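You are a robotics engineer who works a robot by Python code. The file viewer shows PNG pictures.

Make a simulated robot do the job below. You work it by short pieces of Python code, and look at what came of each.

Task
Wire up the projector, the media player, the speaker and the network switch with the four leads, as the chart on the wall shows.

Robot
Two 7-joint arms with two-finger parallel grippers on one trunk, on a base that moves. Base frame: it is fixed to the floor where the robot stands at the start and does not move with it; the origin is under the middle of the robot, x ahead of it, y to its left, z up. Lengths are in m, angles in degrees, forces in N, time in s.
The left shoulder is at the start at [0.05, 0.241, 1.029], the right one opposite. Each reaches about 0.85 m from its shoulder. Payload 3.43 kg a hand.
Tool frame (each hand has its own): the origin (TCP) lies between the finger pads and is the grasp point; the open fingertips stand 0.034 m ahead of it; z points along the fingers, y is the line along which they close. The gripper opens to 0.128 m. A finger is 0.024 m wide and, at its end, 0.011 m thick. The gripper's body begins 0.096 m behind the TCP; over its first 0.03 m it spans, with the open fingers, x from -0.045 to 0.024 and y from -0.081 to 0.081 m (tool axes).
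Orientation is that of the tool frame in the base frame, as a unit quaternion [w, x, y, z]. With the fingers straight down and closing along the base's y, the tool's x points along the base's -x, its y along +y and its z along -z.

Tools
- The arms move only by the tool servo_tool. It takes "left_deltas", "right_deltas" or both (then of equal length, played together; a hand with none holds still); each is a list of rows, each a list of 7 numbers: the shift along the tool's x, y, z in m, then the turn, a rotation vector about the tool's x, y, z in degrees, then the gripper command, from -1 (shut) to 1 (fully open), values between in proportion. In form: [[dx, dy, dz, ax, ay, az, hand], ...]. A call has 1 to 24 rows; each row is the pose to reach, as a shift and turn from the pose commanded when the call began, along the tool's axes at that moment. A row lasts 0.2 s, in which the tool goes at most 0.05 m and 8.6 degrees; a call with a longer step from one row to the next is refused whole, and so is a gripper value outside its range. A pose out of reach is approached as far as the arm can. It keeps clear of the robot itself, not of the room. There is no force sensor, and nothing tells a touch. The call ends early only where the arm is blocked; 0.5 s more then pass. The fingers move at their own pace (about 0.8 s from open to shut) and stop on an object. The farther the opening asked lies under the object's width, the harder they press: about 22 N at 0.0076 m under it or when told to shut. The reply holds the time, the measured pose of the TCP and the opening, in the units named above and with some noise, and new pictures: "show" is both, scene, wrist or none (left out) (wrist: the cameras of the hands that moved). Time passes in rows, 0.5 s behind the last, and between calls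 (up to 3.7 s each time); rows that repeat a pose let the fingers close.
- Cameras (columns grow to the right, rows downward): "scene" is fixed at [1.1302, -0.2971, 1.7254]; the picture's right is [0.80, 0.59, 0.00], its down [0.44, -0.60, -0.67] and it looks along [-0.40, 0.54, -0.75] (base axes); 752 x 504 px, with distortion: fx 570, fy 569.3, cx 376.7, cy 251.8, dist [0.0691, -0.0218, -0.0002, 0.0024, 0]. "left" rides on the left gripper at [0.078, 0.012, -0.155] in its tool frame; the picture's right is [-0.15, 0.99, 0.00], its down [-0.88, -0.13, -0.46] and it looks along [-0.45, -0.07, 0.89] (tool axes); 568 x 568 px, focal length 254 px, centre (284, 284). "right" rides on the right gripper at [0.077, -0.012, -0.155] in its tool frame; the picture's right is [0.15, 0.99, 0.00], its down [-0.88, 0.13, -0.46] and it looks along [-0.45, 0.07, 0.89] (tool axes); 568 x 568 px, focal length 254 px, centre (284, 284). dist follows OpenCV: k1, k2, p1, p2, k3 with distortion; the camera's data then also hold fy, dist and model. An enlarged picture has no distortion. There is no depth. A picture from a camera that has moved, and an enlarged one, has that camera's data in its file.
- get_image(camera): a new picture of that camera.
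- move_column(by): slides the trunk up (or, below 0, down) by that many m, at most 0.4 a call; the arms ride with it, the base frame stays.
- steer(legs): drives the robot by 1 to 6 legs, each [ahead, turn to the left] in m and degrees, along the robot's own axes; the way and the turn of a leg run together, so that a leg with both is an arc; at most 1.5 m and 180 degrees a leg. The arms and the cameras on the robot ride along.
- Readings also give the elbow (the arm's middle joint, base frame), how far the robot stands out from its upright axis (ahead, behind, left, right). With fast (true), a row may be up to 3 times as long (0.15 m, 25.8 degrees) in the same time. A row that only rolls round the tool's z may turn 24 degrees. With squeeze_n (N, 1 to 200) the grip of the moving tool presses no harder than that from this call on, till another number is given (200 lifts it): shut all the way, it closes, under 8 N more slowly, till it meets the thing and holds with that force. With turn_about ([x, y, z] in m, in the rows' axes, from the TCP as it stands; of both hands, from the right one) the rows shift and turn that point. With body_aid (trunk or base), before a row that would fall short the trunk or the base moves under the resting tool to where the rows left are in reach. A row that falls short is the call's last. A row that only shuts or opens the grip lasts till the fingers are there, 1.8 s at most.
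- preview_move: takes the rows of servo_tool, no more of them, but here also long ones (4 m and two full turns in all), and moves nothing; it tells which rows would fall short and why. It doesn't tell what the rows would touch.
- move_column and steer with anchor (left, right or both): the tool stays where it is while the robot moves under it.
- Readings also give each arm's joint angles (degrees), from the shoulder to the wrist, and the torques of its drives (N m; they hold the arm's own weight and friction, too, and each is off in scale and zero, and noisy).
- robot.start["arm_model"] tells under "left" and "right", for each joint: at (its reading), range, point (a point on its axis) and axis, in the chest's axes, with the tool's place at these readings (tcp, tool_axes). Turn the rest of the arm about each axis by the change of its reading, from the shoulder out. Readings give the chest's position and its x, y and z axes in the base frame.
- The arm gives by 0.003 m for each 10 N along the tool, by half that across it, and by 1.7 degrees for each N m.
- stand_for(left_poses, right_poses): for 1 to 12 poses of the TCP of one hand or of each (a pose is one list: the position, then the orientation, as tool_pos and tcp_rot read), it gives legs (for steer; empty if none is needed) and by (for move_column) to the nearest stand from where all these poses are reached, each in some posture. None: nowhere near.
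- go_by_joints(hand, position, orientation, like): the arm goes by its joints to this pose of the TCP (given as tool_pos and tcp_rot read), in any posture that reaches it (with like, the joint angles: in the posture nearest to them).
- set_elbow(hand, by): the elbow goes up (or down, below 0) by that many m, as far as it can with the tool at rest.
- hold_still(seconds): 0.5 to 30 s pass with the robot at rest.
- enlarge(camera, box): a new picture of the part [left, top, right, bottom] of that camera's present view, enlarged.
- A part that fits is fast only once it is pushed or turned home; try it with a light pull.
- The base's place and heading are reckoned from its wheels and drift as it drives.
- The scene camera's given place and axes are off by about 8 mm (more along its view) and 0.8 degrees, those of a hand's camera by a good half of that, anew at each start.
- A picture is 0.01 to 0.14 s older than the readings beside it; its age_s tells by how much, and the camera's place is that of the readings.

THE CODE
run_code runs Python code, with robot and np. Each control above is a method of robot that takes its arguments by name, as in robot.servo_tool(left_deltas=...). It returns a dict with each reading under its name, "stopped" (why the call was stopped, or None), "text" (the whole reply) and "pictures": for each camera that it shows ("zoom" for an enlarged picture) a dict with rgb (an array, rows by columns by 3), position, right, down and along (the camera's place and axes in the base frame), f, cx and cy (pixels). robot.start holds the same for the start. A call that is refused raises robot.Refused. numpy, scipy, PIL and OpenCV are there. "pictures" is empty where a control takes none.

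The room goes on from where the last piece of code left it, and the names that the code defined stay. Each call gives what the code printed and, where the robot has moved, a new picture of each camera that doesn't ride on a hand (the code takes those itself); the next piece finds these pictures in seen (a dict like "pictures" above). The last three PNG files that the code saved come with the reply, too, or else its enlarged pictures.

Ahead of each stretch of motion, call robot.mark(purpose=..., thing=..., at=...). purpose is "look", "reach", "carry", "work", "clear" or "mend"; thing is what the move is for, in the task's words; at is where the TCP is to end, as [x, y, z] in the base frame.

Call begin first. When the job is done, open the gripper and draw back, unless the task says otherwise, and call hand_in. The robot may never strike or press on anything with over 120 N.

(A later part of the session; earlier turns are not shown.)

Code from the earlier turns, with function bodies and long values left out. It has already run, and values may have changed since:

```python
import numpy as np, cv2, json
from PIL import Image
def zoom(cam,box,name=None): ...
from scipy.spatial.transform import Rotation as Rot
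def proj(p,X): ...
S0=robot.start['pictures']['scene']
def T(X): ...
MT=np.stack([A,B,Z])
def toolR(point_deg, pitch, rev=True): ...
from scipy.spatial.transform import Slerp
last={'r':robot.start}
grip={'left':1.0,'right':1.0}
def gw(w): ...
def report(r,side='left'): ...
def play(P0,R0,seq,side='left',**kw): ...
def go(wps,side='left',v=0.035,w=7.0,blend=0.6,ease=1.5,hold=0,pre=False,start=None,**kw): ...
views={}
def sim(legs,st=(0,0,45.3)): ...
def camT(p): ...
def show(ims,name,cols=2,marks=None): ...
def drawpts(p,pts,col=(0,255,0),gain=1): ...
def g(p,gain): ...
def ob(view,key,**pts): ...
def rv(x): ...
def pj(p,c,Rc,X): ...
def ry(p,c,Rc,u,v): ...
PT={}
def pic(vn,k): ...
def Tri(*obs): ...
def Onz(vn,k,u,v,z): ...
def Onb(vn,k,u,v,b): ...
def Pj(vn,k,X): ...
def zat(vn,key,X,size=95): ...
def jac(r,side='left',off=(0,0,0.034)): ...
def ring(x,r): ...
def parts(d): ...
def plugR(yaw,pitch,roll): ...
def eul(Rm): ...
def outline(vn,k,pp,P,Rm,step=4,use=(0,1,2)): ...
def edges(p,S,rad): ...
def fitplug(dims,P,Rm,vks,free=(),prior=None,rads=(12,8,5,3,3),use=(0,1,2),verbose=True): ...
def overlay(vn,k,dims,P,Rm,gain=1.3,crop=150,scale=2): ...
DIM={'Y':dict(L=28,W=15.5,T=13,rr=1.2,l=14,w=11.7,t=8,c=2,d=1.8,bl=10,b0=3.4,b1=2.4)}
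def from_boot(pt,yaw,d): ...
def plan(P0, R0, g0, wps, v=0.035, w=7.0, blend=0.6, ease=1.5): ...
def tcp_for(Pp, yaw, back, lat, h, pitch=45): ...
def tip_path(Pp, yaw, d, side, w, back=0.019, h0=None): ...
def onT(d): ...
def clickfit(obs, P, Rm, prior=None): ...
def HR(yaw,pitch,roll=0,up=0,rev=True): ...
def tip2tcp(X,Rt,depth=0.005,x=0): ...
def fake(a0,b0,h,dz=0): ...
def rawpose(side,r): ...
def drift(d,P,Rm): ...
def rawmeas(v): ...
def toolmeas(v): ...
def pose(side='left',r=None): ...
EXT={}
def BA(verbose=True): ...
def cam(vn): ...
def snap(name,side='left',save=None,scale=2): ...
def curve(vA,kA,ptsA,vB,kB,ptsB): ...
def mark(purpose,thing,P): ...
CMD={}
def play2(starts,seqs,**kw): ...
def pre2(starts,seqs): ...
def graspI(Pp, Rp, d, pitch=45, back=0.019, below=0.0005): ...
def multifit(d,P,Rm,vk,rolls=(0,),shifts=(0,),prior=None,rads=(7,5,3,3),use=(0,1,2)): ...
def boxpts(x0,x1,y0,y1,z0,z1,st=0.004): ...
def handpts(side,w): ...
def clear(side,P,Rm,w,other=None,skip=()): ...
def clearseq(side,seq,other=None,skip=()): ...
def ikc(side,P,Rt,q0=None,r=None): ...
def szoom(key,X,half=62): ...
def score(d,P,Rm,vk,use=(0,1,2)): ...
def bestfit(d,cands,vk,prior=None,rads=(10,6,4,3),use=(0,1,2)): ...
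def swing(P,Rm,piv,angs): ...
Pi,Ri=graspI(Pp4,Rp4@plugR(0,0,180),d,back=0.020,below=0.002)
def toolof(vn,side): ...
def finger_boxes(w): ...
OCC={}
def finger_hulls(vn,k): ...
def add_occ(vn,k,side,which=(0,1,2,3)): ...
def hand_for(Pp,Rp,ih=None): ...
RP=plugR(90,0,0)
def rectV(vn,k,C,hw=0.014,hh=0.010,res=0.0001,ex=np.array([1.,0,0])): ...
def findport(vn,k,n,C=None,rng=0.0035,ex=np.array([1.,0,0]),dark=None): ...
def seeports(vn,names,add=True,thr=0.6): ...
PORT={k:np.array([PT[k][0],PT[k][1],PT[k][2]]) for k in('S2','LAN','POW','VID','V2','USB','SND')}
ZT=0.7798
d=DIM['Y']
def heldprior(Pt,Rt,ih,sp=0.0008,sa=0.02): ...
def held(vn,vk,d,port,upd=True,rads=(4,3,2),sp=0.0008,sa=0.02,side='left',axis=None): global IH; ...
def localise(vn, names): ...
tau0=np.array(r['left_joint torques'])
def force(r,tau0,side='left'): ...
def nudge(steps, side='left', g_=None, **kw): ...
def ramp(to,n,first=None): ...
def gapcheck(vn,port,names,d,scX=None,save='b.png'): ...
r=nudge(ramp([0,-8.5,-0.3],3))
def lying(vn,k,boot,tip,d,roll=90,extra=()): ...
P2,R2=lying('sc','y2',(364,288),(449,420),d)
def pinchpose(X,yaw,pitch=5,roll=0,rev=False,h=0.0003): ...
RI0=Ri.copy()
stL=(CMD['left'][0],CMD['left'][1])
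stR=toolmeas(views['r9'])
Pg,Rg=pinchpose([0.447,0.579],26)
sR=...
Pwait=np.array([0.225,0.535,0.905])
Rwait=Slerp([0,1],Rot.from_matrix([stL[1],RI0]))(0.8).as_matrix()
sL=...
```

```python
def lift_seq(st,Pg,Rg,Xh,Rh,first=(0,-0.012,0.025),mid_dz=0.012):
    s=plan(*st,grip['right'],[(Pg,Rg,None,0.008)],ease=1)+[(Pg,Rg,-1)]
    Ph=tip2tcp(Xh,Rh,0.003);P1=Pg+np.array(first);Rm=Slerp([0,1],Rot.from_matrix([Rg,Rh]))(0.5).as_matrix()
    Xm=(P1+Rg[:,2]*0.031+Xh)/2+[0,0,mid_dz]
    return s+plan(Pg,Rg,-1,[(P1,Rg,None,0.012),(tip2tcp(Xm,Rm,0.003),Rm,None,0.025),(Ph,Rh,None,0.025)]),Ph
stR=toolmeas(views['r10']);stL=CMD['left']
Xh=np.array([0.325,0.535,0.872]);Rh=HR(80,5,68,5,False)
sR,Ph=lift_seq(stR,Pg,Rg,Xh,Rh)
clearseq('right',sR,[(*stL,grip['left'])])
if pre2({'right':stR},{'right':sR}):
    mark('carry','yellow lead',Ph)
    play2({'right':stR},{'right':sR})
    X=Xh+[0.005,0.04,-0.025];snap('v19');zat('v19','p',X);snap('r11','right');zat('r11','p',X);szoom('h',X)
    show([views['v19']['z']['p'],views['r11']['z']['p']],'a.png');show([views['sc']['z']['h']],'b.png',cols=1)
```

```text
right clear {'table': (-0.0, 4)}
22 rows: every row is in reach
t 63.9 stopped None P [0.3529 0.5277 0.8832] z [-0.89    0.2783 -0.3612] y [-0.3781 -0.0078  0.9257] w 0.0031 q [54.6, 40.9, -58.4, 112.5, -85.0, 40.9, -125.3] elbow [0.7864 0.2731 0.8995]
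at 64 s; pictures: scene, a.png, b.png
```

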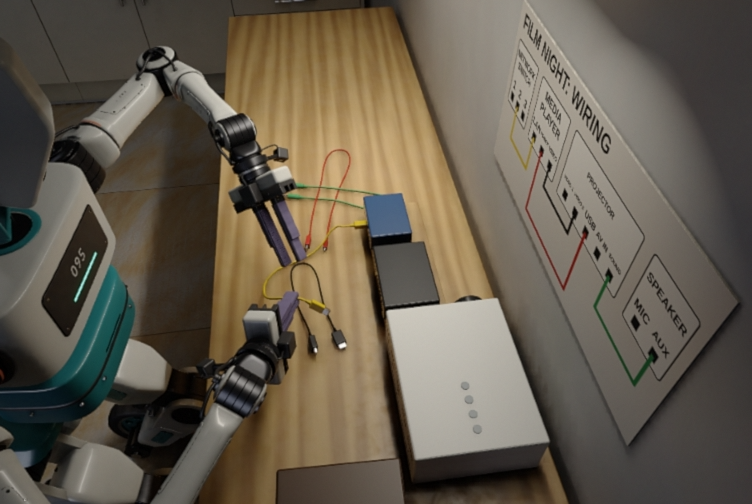

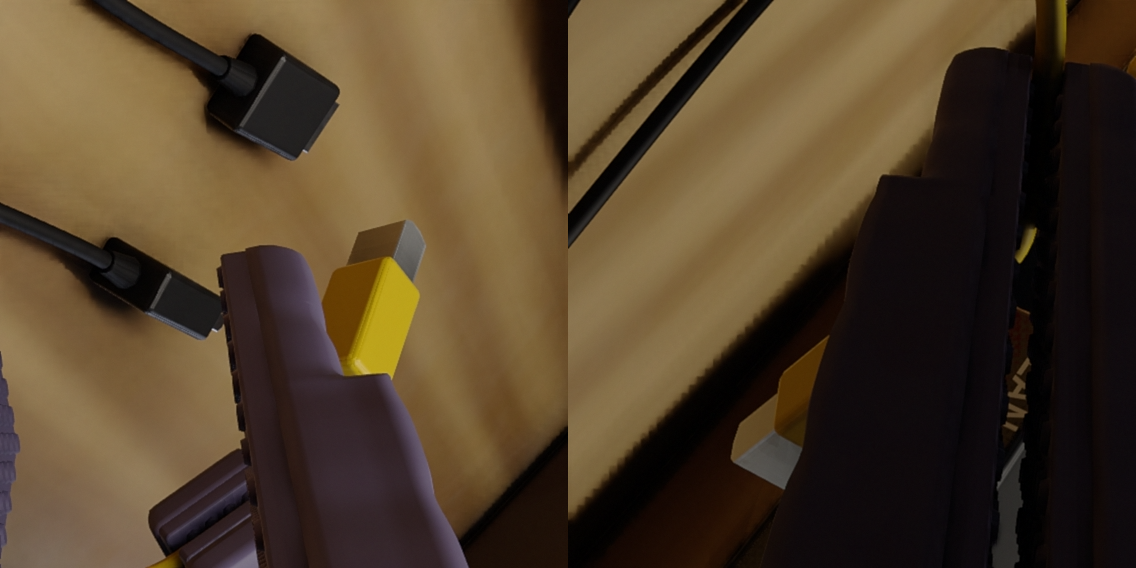

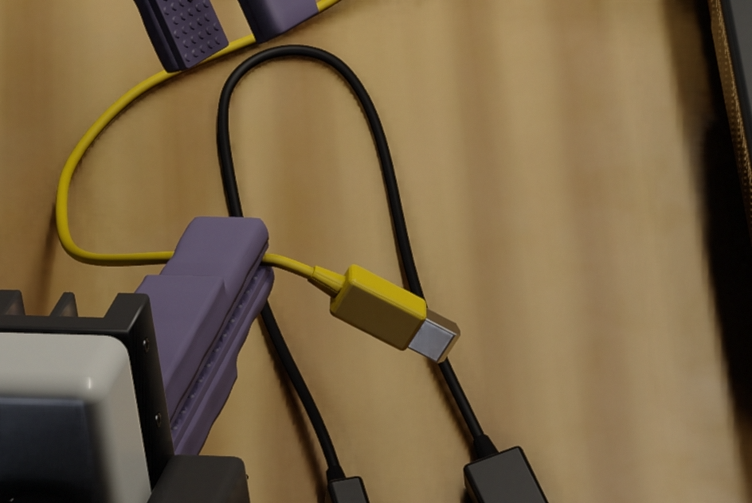

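```python
Xt,e=Tri(('v19','p',395,238),('sc','h',449,346),('r11','p',185,445));print(Xt,e)
Xp=toolof('r11','right');Xf=Xp[0]+Xp[1]@np.array([-0.012,0,0.031])
o,dd=ry(pic('sc','h'),*cam('sc'),313,272);ts=np.linspace(0.9,1.3,4001);c=o+ts[:,None]*dd;er=np.abs(np.linalg.norm(c-Xt,axis=1)-0.0507)+0.2*np.abs(np.linalg.norm(c-Xf,axis=1)-0.015);Xb=c[er.argmin()];print(Xb,Xf)
f=Xt-Xb;f/=np.linalg.norm(f);yaw=np.degrees(np.arctan2(f[1],f[0]));up=np.degrees(np.arcsin(f[2]));print(yaw,up)
OCC.pop(('sc','h'),None);vk=[('v19','p'),('sc','h'),('r11','p')]
Pp,Rp=bestfit(d,[(Xt-f*0.0133,plugR(yaw,up,ro)) for ro in (45,65,85,105)],vk)
show([overlay(*x,d,Pp,Rp) for x in vk],'a.png',cols=3)
```

```text
[0.3499 0.5995 0.8439] [0.0023, 0.0013, 0.0028]
[0.3382 0.5615 0.8753] [0.329  0.5479 0.8728]
72.94214311081377 -38.337590971609124
   0.604 [0.3459 0.5901 0.8522] [ 69.2 -29.8  56.5]
   0.601 [0.346  0.59   0.8521] [ 69.2 -29.9  56.3]
   0.599 [0.346  0.5901 0.8521] [ 69.2 -29.9  56.2]
at 64 s; pictures: a.png
```

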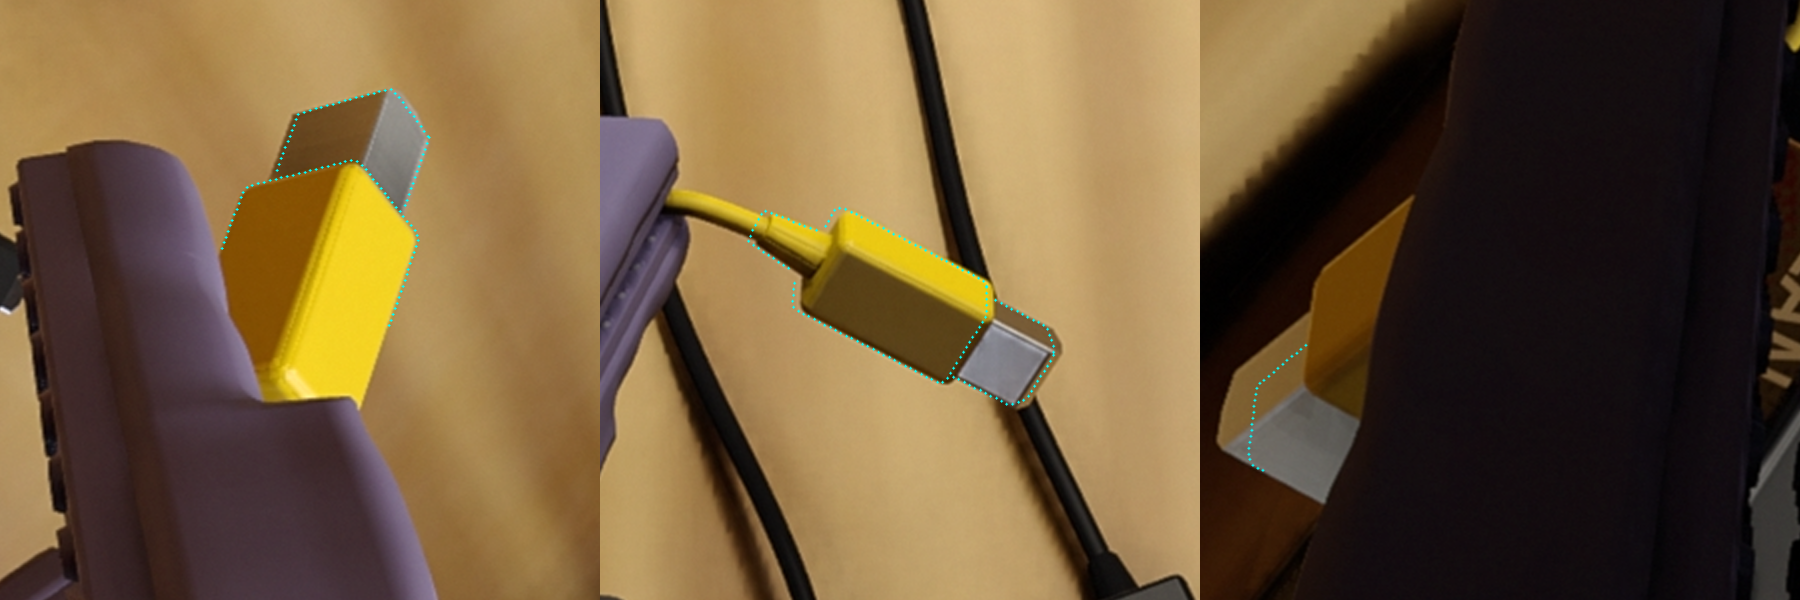

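```python
up_=np.array([0,0,0.045])
(Pp3,Rp3),=swing(Pp,Rp,Pp-Rp[:,0]*0.040,(7,));Pp3=Pp3+up_
stL=toolof('v19','left');stR=toolof('r11','right')
for mis in (10,18):
    Rq=Rp3@plugR(0,0,180+mis);Pi,Ri=graspI(Pp3,Rq,d,back=0.020,below=0.002);Pw=Pi-Ri[:,2]*0.03+Rq[:,2]*0.008
    print(Pi,Ri[:,2]);ikc('left',Pw,Ri);ikc('left',Pi,Ri)
    sR=plan(*stR,-1,[(stR[0]+up_,stR[1],None)],v=0.012)
    sL=plan(*stL,grip['left'],[(Pw-Ri[:,2]*0.012,Slerp([0,1],Rot.from_matrix([stL[1],Ri]))(0.85).as_matrix(),None),(Pw,Ri,None,0.012)],v=0.02)
    clearseq('left',sL+[(Pi,Ri,gw(0.03))],sR)
    pre2({'left':stL,'right':stR},{'left':sL+[(Pi,Ri,gw(0.03))],'right':sR})
```

```text
[0.3121 0.5634 0.9066] [ 0.8673  0.4568 -0.1978]
left [ 83  74 -98 129  23  -2   8] err 0.0 elbow [-0.18  0.3   1.01] wrist [0.07 0.44 0.96]
left [  51   64  -62  127 -120   15  145] err 0.0 elbow [-0.16  0.31  0.94] wrist [0.11 0.46 0.95]
left clear {'hand': (0.005, 7)}
8 rows: every row is in reach
[0.3117 0.5656 0.9092] [ 0.8783  0.393  -0.2723]
left [ 88  73 -99 126 -66   9  96] err 0.0 elbow [-0.18  0.3   1.02] wrist [0.07 0.46 0.98]
left [ 81  66 -91 124 -99  10 127] err 0.0 elbow [-0.16  0.33  1.01] wrist [0.1  0.47 0.97]
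left clear {'hand': (0.006, 7)}
8 rows: every row is in reach
at 65 s; pictures: scene
```

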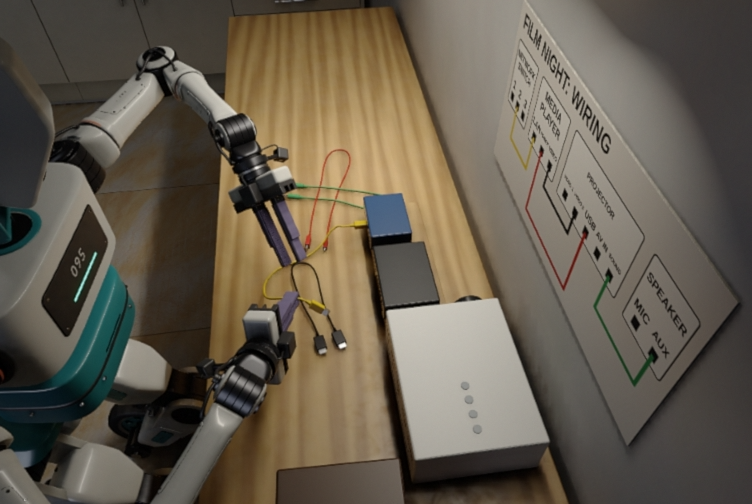

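```python
sL=[(p,r_,gw(0.026)) for p,r_,_ in sL]
mark('reach','yellow plug',Pi)
play2({'left':stL,'right':stR},{'left':sL,'right':sR})
X=Pp3-Rp3[:,0]*0.012;snap('v20');zat('v20','p',X);snap('r12','right');zat('r12','p',X);szoom('h',X)
vk=[('v20','p'),('sc','h')]
c=[(p,r_@plugR(0,0,ro)) for p,r_ in swing(Pp3,Rp3,Pp3-Rp3[:,0]*0.04,(-5,0,6,12)) for ro in (0,-15,15)]
Pp2,Rp2=bestfit(d,c,vk)
show([overlay(*x,d,Pp2,Rp2,crop=190) for x in vk+[('r12','p')]],'a.png',cols=3)
```

```text
t 66.7 stopped None P [0.2779 0.5569 0.9149] z [ 0.8764  0.3967 -0.2731] y [-0.0467  0.6344  0.7716] w 0.0262 q [87.5, 72.6, -97.8, 125.9, -68.4, 9.3, 97.5] elbow [-0.1803  0.3024  1.0256]
t 66.7 stopped None P [0.352  0.5272 0.9282] z [-0.8885  0.2795 -0.364 ] y [-0.3811 -0.0073  0.9245] w 0.0031 q [60.0, 40.5, -56.5, 113.6, -84.4, 44.3, -119.2] elbow [0.7876 0.287  0.9175]
   0.825 [0.3443 0.5885 0.8914] [ 70.3 -37.1  57.7]
   0.825 [0.3443 0.5885 0.8914] [ 70.3 -37.1  57.7]
   0.824 [0.3443 0.5885 0.8914] [ 70.3 -37.1  57.7]
at 67 s; pictures: scene
```

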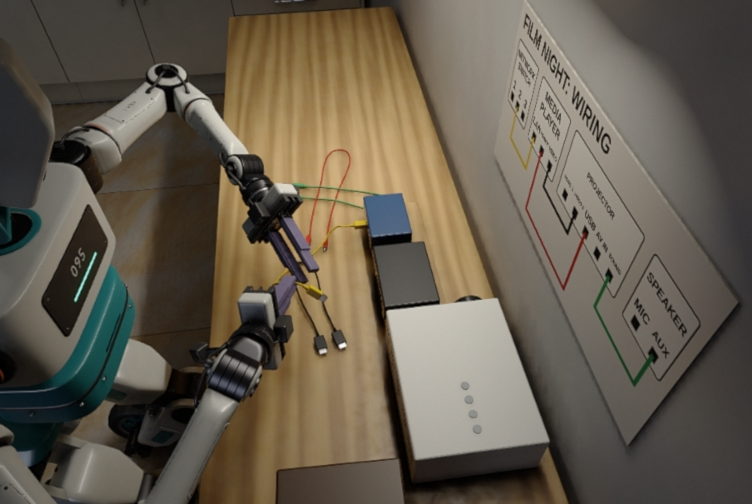

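```python
def show(ims,name,cols=2):
    ims=[i['rgb'] if isinstance(i,dict) else i for i in ims];h=min(i.shape[0] for i in ims)
    ims=[i if i.shape[0]==h else cv2.resize(i,(i.shape[1]*h//i.shape[0],h),interpolation=cv2.INTER_AREA) for i in ims]
    while len(ims)%cols: ims.append(np.zeros_like(ims[0]))
    rows=[np.hstack(ims[i:i+cols]) for i in range(0,len(ims),cols)];w=max(r.shape[1] for r in rows)
    im=np.vstack([np.pad(r,((0,0),(0,w-r.shape[1]),(0,0))) for r in rows])
    if im.shape[1]>1750: im=cv2.resize(im,(1750,im.shape[0]*1750//im.shape[1]),interpolation=cv2.INTER_AREA)
    Image.fromarray(im).save(name)
(Pp3,Rp3),=swing(Pp2,Rp2,Pp2-Rp2[:,0]*0.040,(2,))
Rq=Rp3@plugR(0,0,180+12);Pi,Ri=graspI(Pp3,Rq,d,back=0.020,below=0.002)
stL=toolof('v20','left');stR=toolof('r12','right')
sL=plan(*stL,grip['left'],[(Pi-Ri[:,2]*0.018,Ri,None,0.012),(Pi,Ri,None,0.008)],ease=1.0);sL+=[(Pi,Ri,-1)]
clearseq('left',sL[:-1],[(*stR,-1)])
if pre2({'left':stL},{'left':sL}):
    mark('reach','yellow plug',Pi)
    play2({'left':stL},{'left':sL});print(Pi)
    X=Pp3-Rp3[:,0]*0.008;snap('v21');zat('v21','p',X);snap('r13','right');zat('r13','p',X);szoom('h',X)
    add_occ('sc','h','left',(2,3));vk=[('v21','p'),('sc','h')]
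    Pq,Rq=bestfit(d,[(Pp3+Rq[:,1]*s,Rq@plugR(0,0,ro)) for s in(-0.001,0,0.001) for ro in(0,-12)],vk,rads=(7,4,3))
    Pt,Rt=toolof('v21','left');IH=(Rt.T@(Pq-Pt),Rt.T@Rq);print(IH[0],eul(toolR(0,45)@IH[1]))
    show([overlay(*x,d,Pq,Rq,crop=190) for x in vk],'a.png')
```

```text
left clear {'hand': (0.006, 2)}
6 rows: every row is in reach
t 68.8 stopped None P [0.3102 0.5653 0.9056] z [ 0.8634  0.4355 -0.2549] y [-0.1256  0.6748  0.7272] w 0.0138 q [113.3, 60.1, -130.2, 126.0, -53.5, -9.7, 94.6] elbow [-0.1473  0.3492  1.0815]
[0.3115 0.5644 0.9062]
   0.679 [0.3443 0.5884 0.891 ] [  66.7  -36.5 -112.4]
   0.678 [0.3443 0.5883 0.8909] [  66.6  -36.5 -113.4]
   0.671 [0.3444 0.5886 0.8911] [  68.6  -38.9 -110.6]
[ 0.0075 -0.0002  0.0428] [-1.4723 -3.372  -0.1019]
at 69 s; pictures: scene, a.png
```

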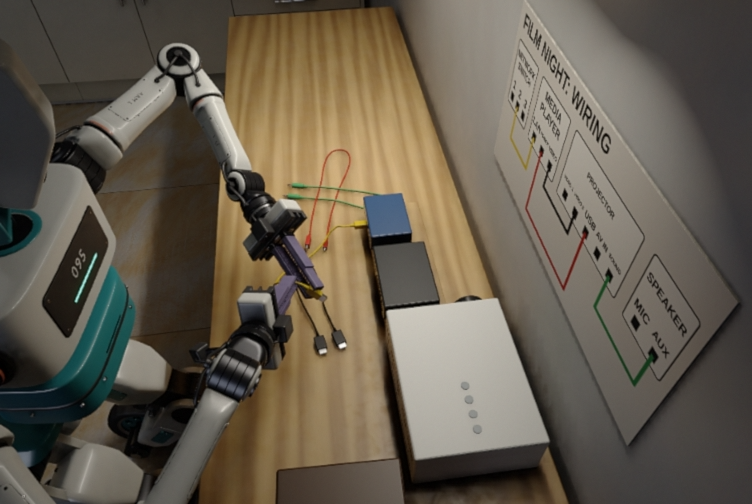

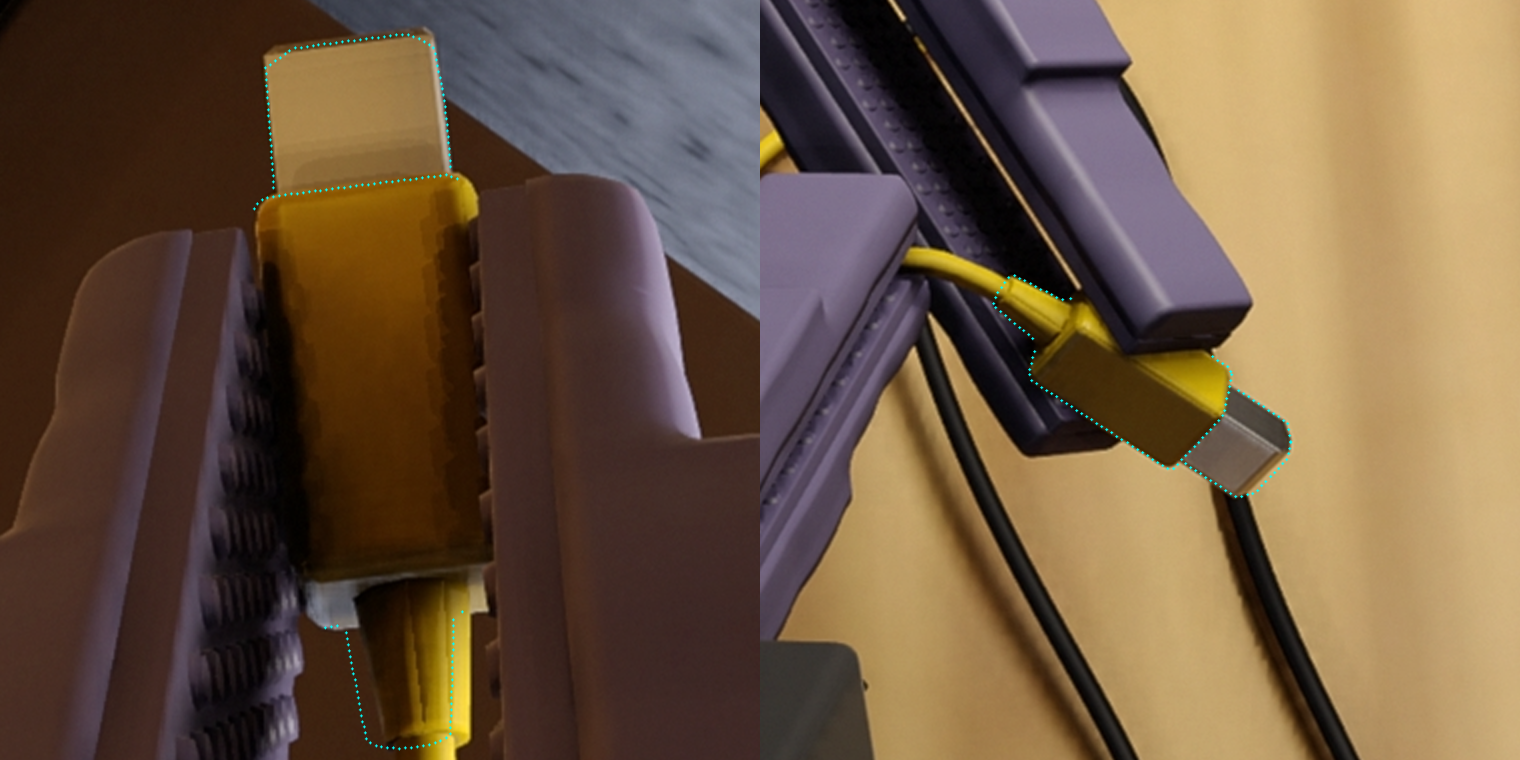

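```python
IH=(np.array([0.0075,0,0.0428]),toolR(0,45).T@plugR(0,-2,0))
def carry(port,d,Pg2,Rg2,gap=0.008,lead=(-0.03,0.0,0.004),run=True,thing='plug',Rport=None,via=None):
    stL=CMD['left'] if 'stL' not in globals() else globals()['stL'];Rport=RP if Rport is None else Rport
    Pa,Ra=hand_for(port-Rport[:,0]*(d['l']/1000+gap),Rport)
    sR=[(*stR,gw(0.06))]+plan(*stR,gw(0.06),[(stR[0]-stR[1][:,2]*0.02,stR[1],None,0.012),(Pg2,Rg2,None)],v=0.02,w=4)
    S_=Slerp([0,1],Rot.from_matrix([stL[1],Ra]))
    wp=[(stL[0]+np.array(lead),S_(0.15).as_matrix(),None,0.015)]+([(via,S_(0.7).as_matrix(),None,0.025)] if via is not None else [])+[(Pa-Rport[:,0]*0.025+[0,0,0.005],Ra,None,0.025),(Pa,Ra,None,0.01)]
    sL=[(*stL,-1)]*3+plan(*stL,-1,wp)
    clearseq('left',[(p,r_,gw(last['r']['left_grip_width'])) for p,r_,_ in sL],sR);clearseq('right',sR)
    if pre2({'left':stL,'right':stR},{'left':sL,'right':sR}) and run:
        mark('carry',thing,Pa);r=play2({'left':stL,'right':stR},{'left':sL,'right':sR});print(Pa);return r
stL=toolof('v21','left');stR=toolof('r13','right')
Rg2=HR(65,5,68,0,False);Pg2=np.array([0.43,0.535,0.905])
print(pj(views['r5']['full'],Pg2+Rg2@EXT['right'][0],Rg2@EXT['right'][1],PORT['LAN']),Pg2+Rg2@EXT['right'][0])
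r=carry(PORT['LAN'],d,Pg2,Rg2,thing='yellow plug')
def align(i,port,d,nl,nr,useR=True,useS=True,**kw):
    vn,rn='v%d'%i,'r%d'%i;X=port-[0,0.014,0];snap(vn);zat(vn,'p',X);localise(vn,nl);vk=[(vn,'p')]
    if useS: szoom('h',X);add_occ('sc','h','left');vk.append(('sc','h'))
    if useR: snap(rn,'right');zat(rn,'p',X);localise(rn,nr);add_occ(rn,'p','left');vk.append((rn,'p'))
    return held(vn,vk,d,port,**kw)
Pq,Rq,Pt,Rt=align(22,PORT['LAN'],d,['S3','LAN','POW','VID'],['S3','LAN','POW','VID'],upd=False)
```

```text
[290.8256 240.015 ] [0.521  0.3846 0.9566]
left clear {'switch': (0.046, 22), 'player': (0.025, 22), 'riser': (0.034, 22), 'table': (0.039, 22), 'hand': (0.009, 0)}
right clear {'spk': (0.032, 4)}
23 rows: every row is in reach
t 76.5 stopped None P [0.2284 0.6448 0.8505] z [ 0.0009  0.7297 -0.6837] y [1.     0.0009 0.0022] w 0.0137 q [104.6, 39.8, -110.5, 118.7, 46.2, -75.3, -82.9] elbow [-0.0589  0.4197  1.0854]
t 76.5 stopped None P [0.4311 0.5362 0.9047] z [-0.801   0.4642 -0.3781] y [-0.3445  0.1593  0.9252] w 0.0597 q [55.2, 54.7, -55.8, 120.6, -90.6, 36.7, -106.6] elbow [0.835  0.2268 0.9303]
[0.2279 0.6464 0.8515]
   v22 S3 [-0.39  0.44] 0.91;   v22 LAN [-0.32  0.17] 0.93;   v22 POW [-0.16  0.26] 0.96;   v22 VID [0.06 0.22] 0.96;
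    v22 shift [ 0.27  0.29 -0.73 -0.19  0.11  0.59] cost 1.5
   r22 S3 [ 2.72 -1.69] 0.13;   r22 LAN [-0.07  0.18] 0.59;   r22 POW [0.06 0.28] 0.96;   r22 VID [0.18 0.27] 0.96;
    r22 shift [-0.08 -0.05 -0.18 -0.23 -0.15  0.03] cost 0.2
P [0.2279 0.6818 0.8255] eul [90.3 -1.3  0.1] sd [0.05 0.08 0.14] [0.3 0.4 0.2] rms 0.37 {}
in hand [ 0.0076 -0.0001  0.0428] [ 0.2 -3.1  0.3] | tip-port mm [-0.09 -9.03 -2.62] | body gap 22.28
at 77 s; pictures: scene, a.png
```

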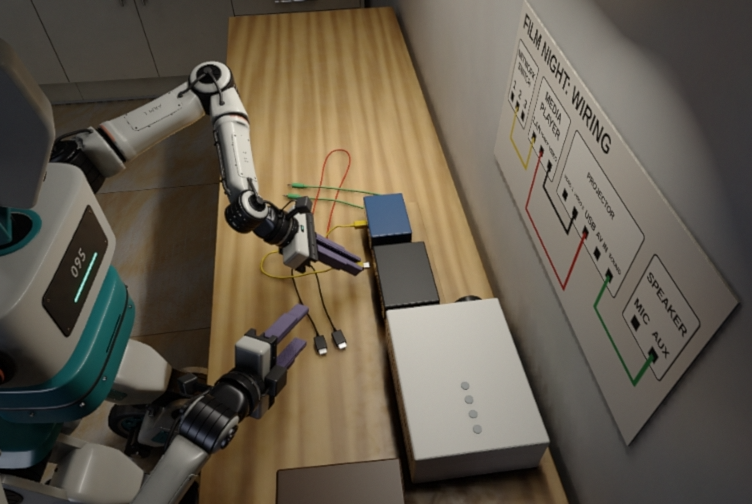

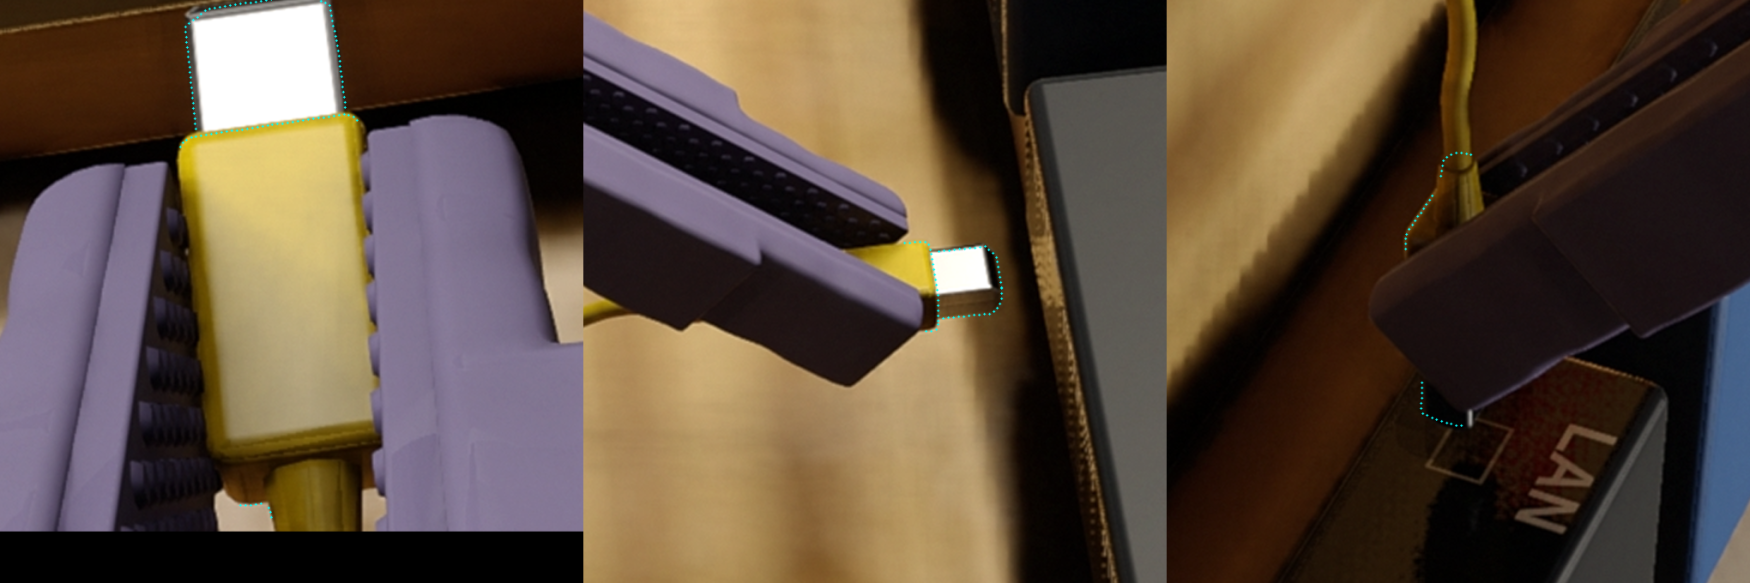

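```python
tau0=np.array(r['left_joint torques'])
mark('work','yellow plug',CMD['left'][0]+[0,0.028,0.002])
r=nudge([[0.1,1.5,1.6],[0.1,4,2.4]]+[[0.1,b,2.4+max(0,b-20)*0.04] for b in (6.5,9,12,15,18,21,24,26.5,28.8)]);print('F',force(r,tau0))
gapcheck('v23',PORT['LAN'],['S3','POW','VID'],d)
```

```text
t 79.1 stopped None P [0.2284 0.6675 0.8513] z [-0.0052  0.7216 -0.6923] y [ 1.      0.0071 -0.0001] w 0.0137 q [104.3, 38.7, -109.9, 113.1, 48.3, -72.7, -86.8] elbow [-0.0556  0.4235  1.0852]
F [ 5.  13.3 -1.1]
   v23 S3 [-0.94 -0.41] 0.89;   v23 POW [-0.32 -0.37] 0.95;   v23 VID [-0.13 -0.25] 0.95;
    v23 shift [ 0.46  0.41 -0.48 -0.04 -0.03 -0.34] cost 0.9
gap by hand [-0.18  0.01  0.41] by outline [-0.35  1.08  0.43]
at 79 s; pictures: scene, b.png
```

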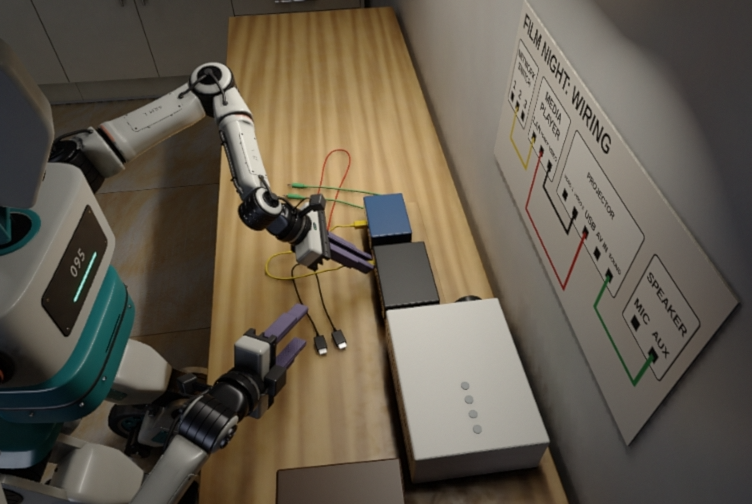

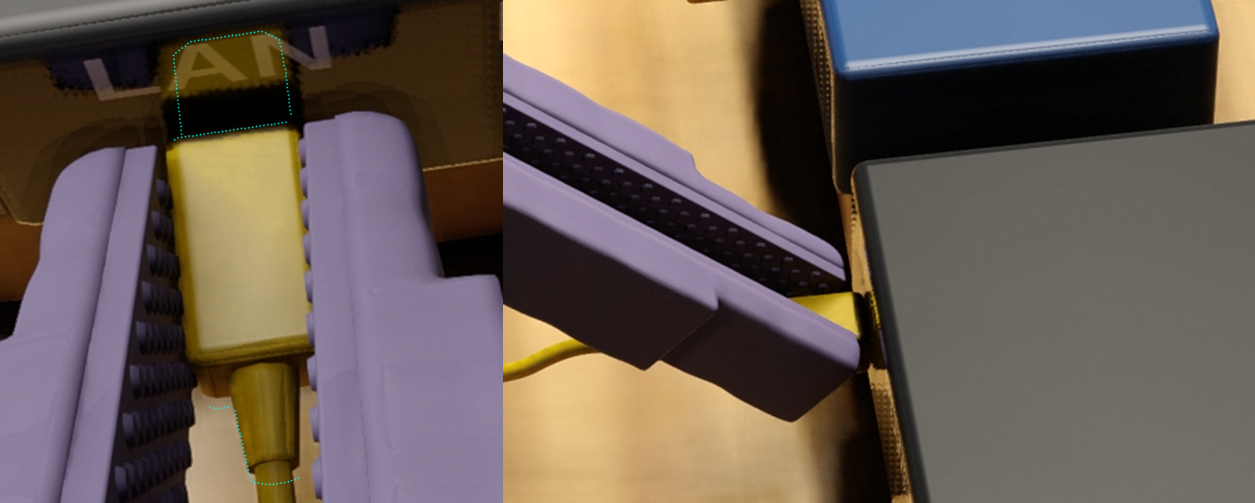

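```python
mark('work','yellow plug',CMD['left'][0]+[0,-0.01,0])
r=nudge(ramp([0,-10,-0.3],3));print('F',force(r,tau0))
def gaphand(vn,port,names):
    snap(vn);localise(vn,names);Pt,Rt=toolof(vn,'left');print('gap by hand',np.round((port-Pt-Rt@IH[0])*1000,2));zat(vn,'p',port-[0,0.008,0]);return views[vn]['z']['p']
p=gaphand('v24',PORT['LAN'],['S3','POW','VID'])
szoom('k',[0.375,0.58,0.785]);OCC.pop(('sc','k'),None);zat('v24','k',[0.375,0.58,0.785],size=130)
show([p,g(views['v24']['z']['k'],1.5)],'a.png');show([g(views['sc']['z']['k'],1.5)],'b.png',cols=1)
DIM['K']=dict(L=34,W=21,T=11,rr=1.2,l=10,w=13.9,t=4.5,c=2,d=1.5,bl=10,b0=4,b1=3)
P,Rm=from_boot('k1',11,DIM['K']);vk=[('v9','blk'),('r1','blk'),('sc','s5'),('v3','blk')]
P,Rm=bestfit(DIM['K'],[from_boot('k1',y,DIM['K']) for y in(7,10,13,16)],vk)
dK,P,Rm=fitplug(DIM['K'],P,Rm,vk,free=('L','W','T','l','c','d','b0','b1','bl'),rads=(8,6,4,3,2))
show([overlay(*x,dK,P,Rm,crop=200,gain=1.8) for x in vk],'c.png')
```

```text
t 79.9 stopped None P [0.2289 0.6675 0.8512] z [-0.0002  0.73   -0.6834] y [1.     0.0033 0.0033] w 0.0137 q [104.2, 39.1, -110.0, 114.2, 46.9, -72.9, -85.8] elbow [-0.0559  0.4212  1.0861]
F [ 0.4 -6.   3.6]
   v24 S3 [0.24 0.69] 0.92;   v24 POW [0.1  0.74] 0.95;   v24 VID [-0.01  0.87] 0.95;
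    v24 shift [-0.15 -0.13 -0.48 -0.13  0.21 -0.28] cost 0.4
gap by hand [-0.14 -0.01  0.5 ]
   0.378 [0.3992 0.5648 0.7906] [10.3 -0.2 88.4]
   0.37 [0.3992 0.5651 0.7906] [10.4 -0.2 91.3]
   0.356 [0.3994 0.5641 0.7912] [ 9.4  0.7 85.3]
P [0.3985 0.5648 0.7903] eul [10.4 -0.5 89.8] sd [0.16 0.04 0.11] [0.1 0.2 0.1] rms 0.27 {'L': np.float64(33.45), 'W': np.float64(20.38), 'T': np.float64(11.71), 'l': np.float64(8.91), 'c': np.float64(2.81), 'd': np.float64(1.87), 'b0': np.float64(3.88), 'b1': np.float64(2.68), 'bl': np.float64(10.23)}
at 80 s; pictures: scene, a.png, b.png, c.png
```

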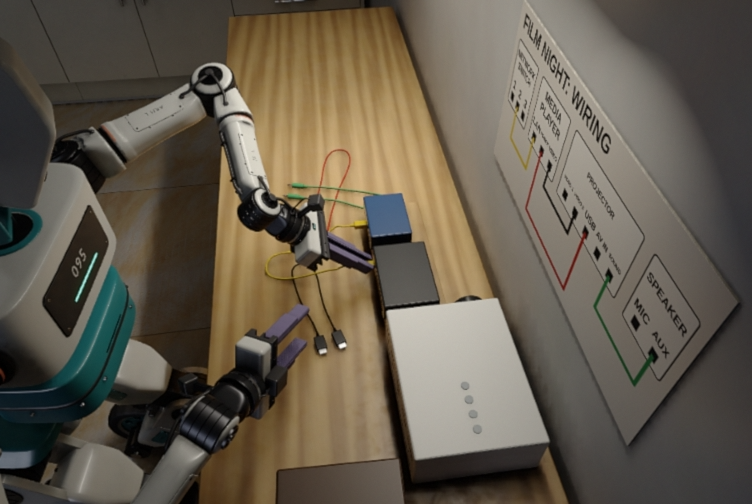

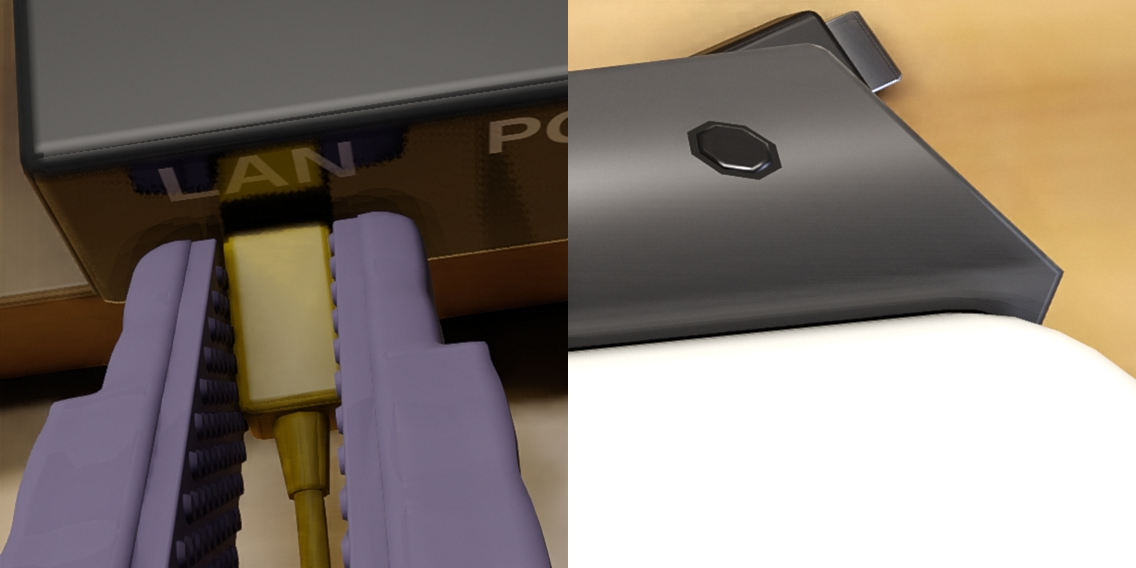

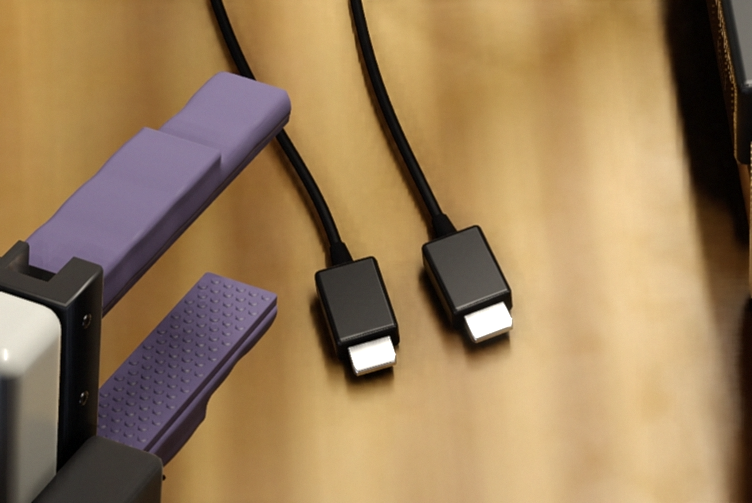

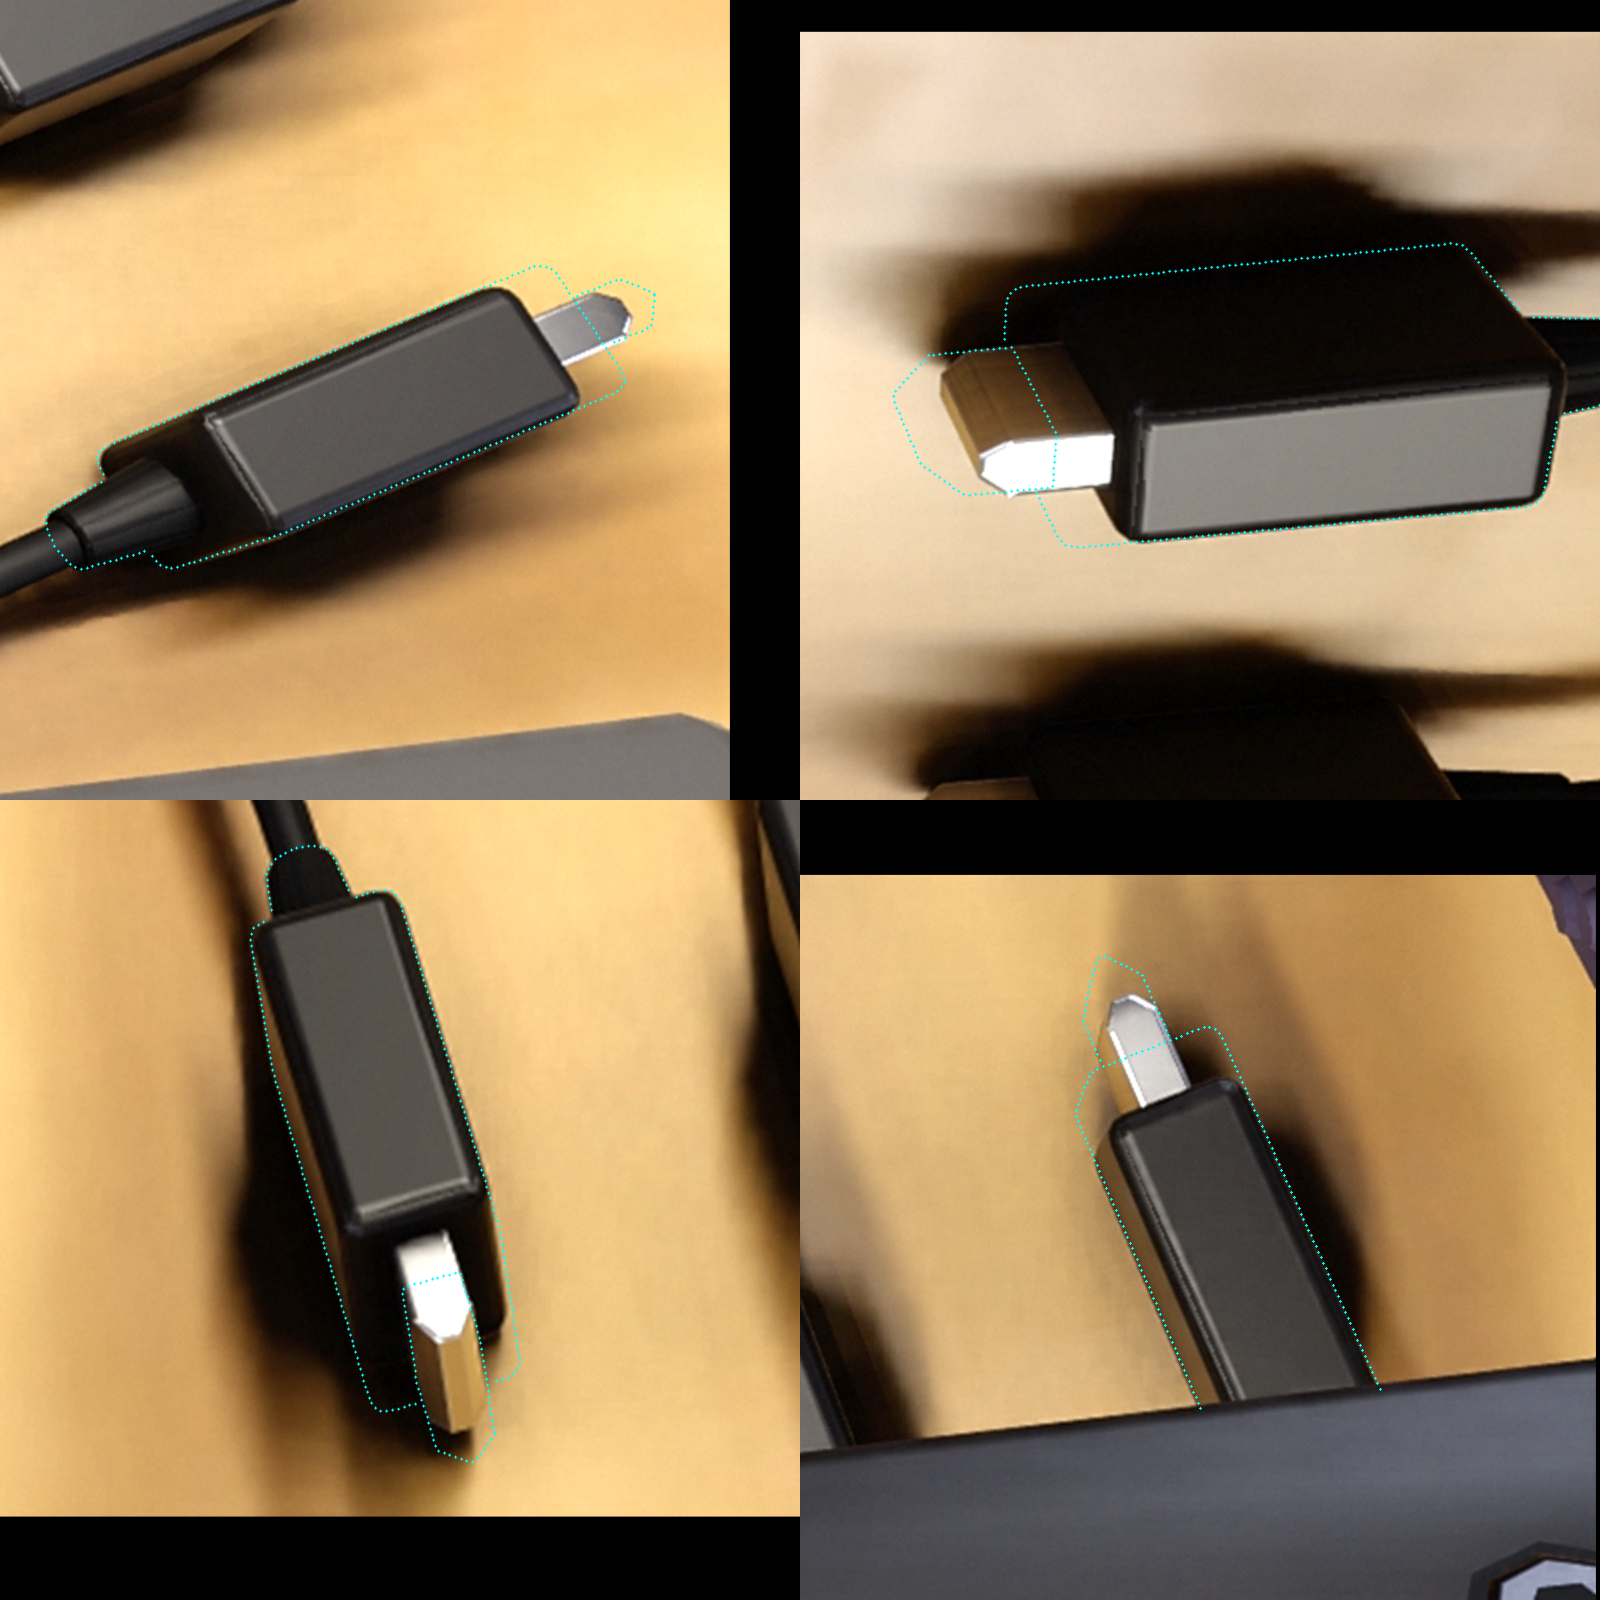

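```python
DIM['K'].update(L=29.5,W=20.6,T=11.5,l=10,c=2,d=1.4,b0=3.86,b1=2.75)
vk=[('v9','blk'),('r1','blk'),('sc','s5'),('v3','blk')]
P,Rm=from_boot('k1',10.4,DIM['K']);dK,P,Rm=fitplug(DIM['K'],P,Rm,vk,free=('L','W','T','l','c','d'),rads=(6,4,3,2));DIM['K']=dK
ims=[overlay(*x,dK,P,Rm,crop=170,gain=1.8) for x in vk[:3]]
DIM['A']=dict(L=28,W=17,T=9.5,rr=1.2,l=12,w=12,t=4.5,c=2,d=1.4,bl=10,b0=3.86,b1=2.75);DIM['C']=dict(L=25,W=13.5,T=7.5,rr=1.2,l=7,w=8.3,t=2.5,c=1.5,d=0.8,bl=10,b0=3.5,b1=2.75)
for key,pt,front in(('A','rA',((217,262),(276,236))),('C','rC',((300,393),(497,273)))):
    X,e=Tri(('v0','red',*front[0]),('sc','s4',*front[1]));v=X-PT[pt];DIM[key]['L']=np.hypot(*v[:2])*1000-10+0.5
    vk=[('v0','red'),('sc','s4'),('v2','red'),('v1','red')];P,Rm=from_boot(pt,np.degrees(np.arctan2(v[1],v[0])),DIM[key])
    _,P,Rm=fitplug(DIM[key],P,Rm,vk,rads=(5,4),verbose=False)
    DIM[key],P,Rm=fitplug(DIM[key],P,Rm,vk,free=('L','W','T','l','b0','b1'),rads=(5,4,3,2));globals()['P'+key+'r']=(P,Rm)
    ims+=[overlay(*x,DIM[key],P,Rm,crop=170) for x in vk[:3]]
show(ims,'a.png',cols=3)
u,v=proj(S0,MT.T@np.array([0.395,0.59,0.785]));z=zoom('scene',[u-24,v-16,u+24,v+16],'b.png')
```

```text
P [0.3945 0.5641 0.7903] eul [10.4 -0.7 89.8] sd [0.04 0.02 0.07] [0.1 0.2 0.1] rms 0.29 {'L': np.float64(29.46), 'W': np.float64(20.29), 'T': np.float64(11.75), 'l': np.float64(9.21), 'c': np.float64(1.85), 'd': np.float64(1.05)}
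P [0.1195 0.5676 0.7884] eul [-12.4  -0.5  89.9] sd [0.08 0.03 0.09] [0.2 0.3 0.1] rms 0.26 {'L': np.float64(27.33), 'W': np.float64(16.36), 'T': np.float64(9.53), 'l': np.float64(9.71), 'b0': np.float64(3.75), 'b1': np.float64(2.62)}
P [0.1307 0.6062 0.7864] eul [-12.4  -0.8  90.4] sd [0.09 0.04 0.11] [0.4 0.3 0.1] rms 0.24 {'L': np.float64(25.52), 'W': np.float64(12.4), 'T': np.float64(8.48), 'l': np.float64(6.7), 'b0': np.float64(3.79), 'b1': np.float64(2.56)}
at 80 s; pictures: a.png, b.png
```

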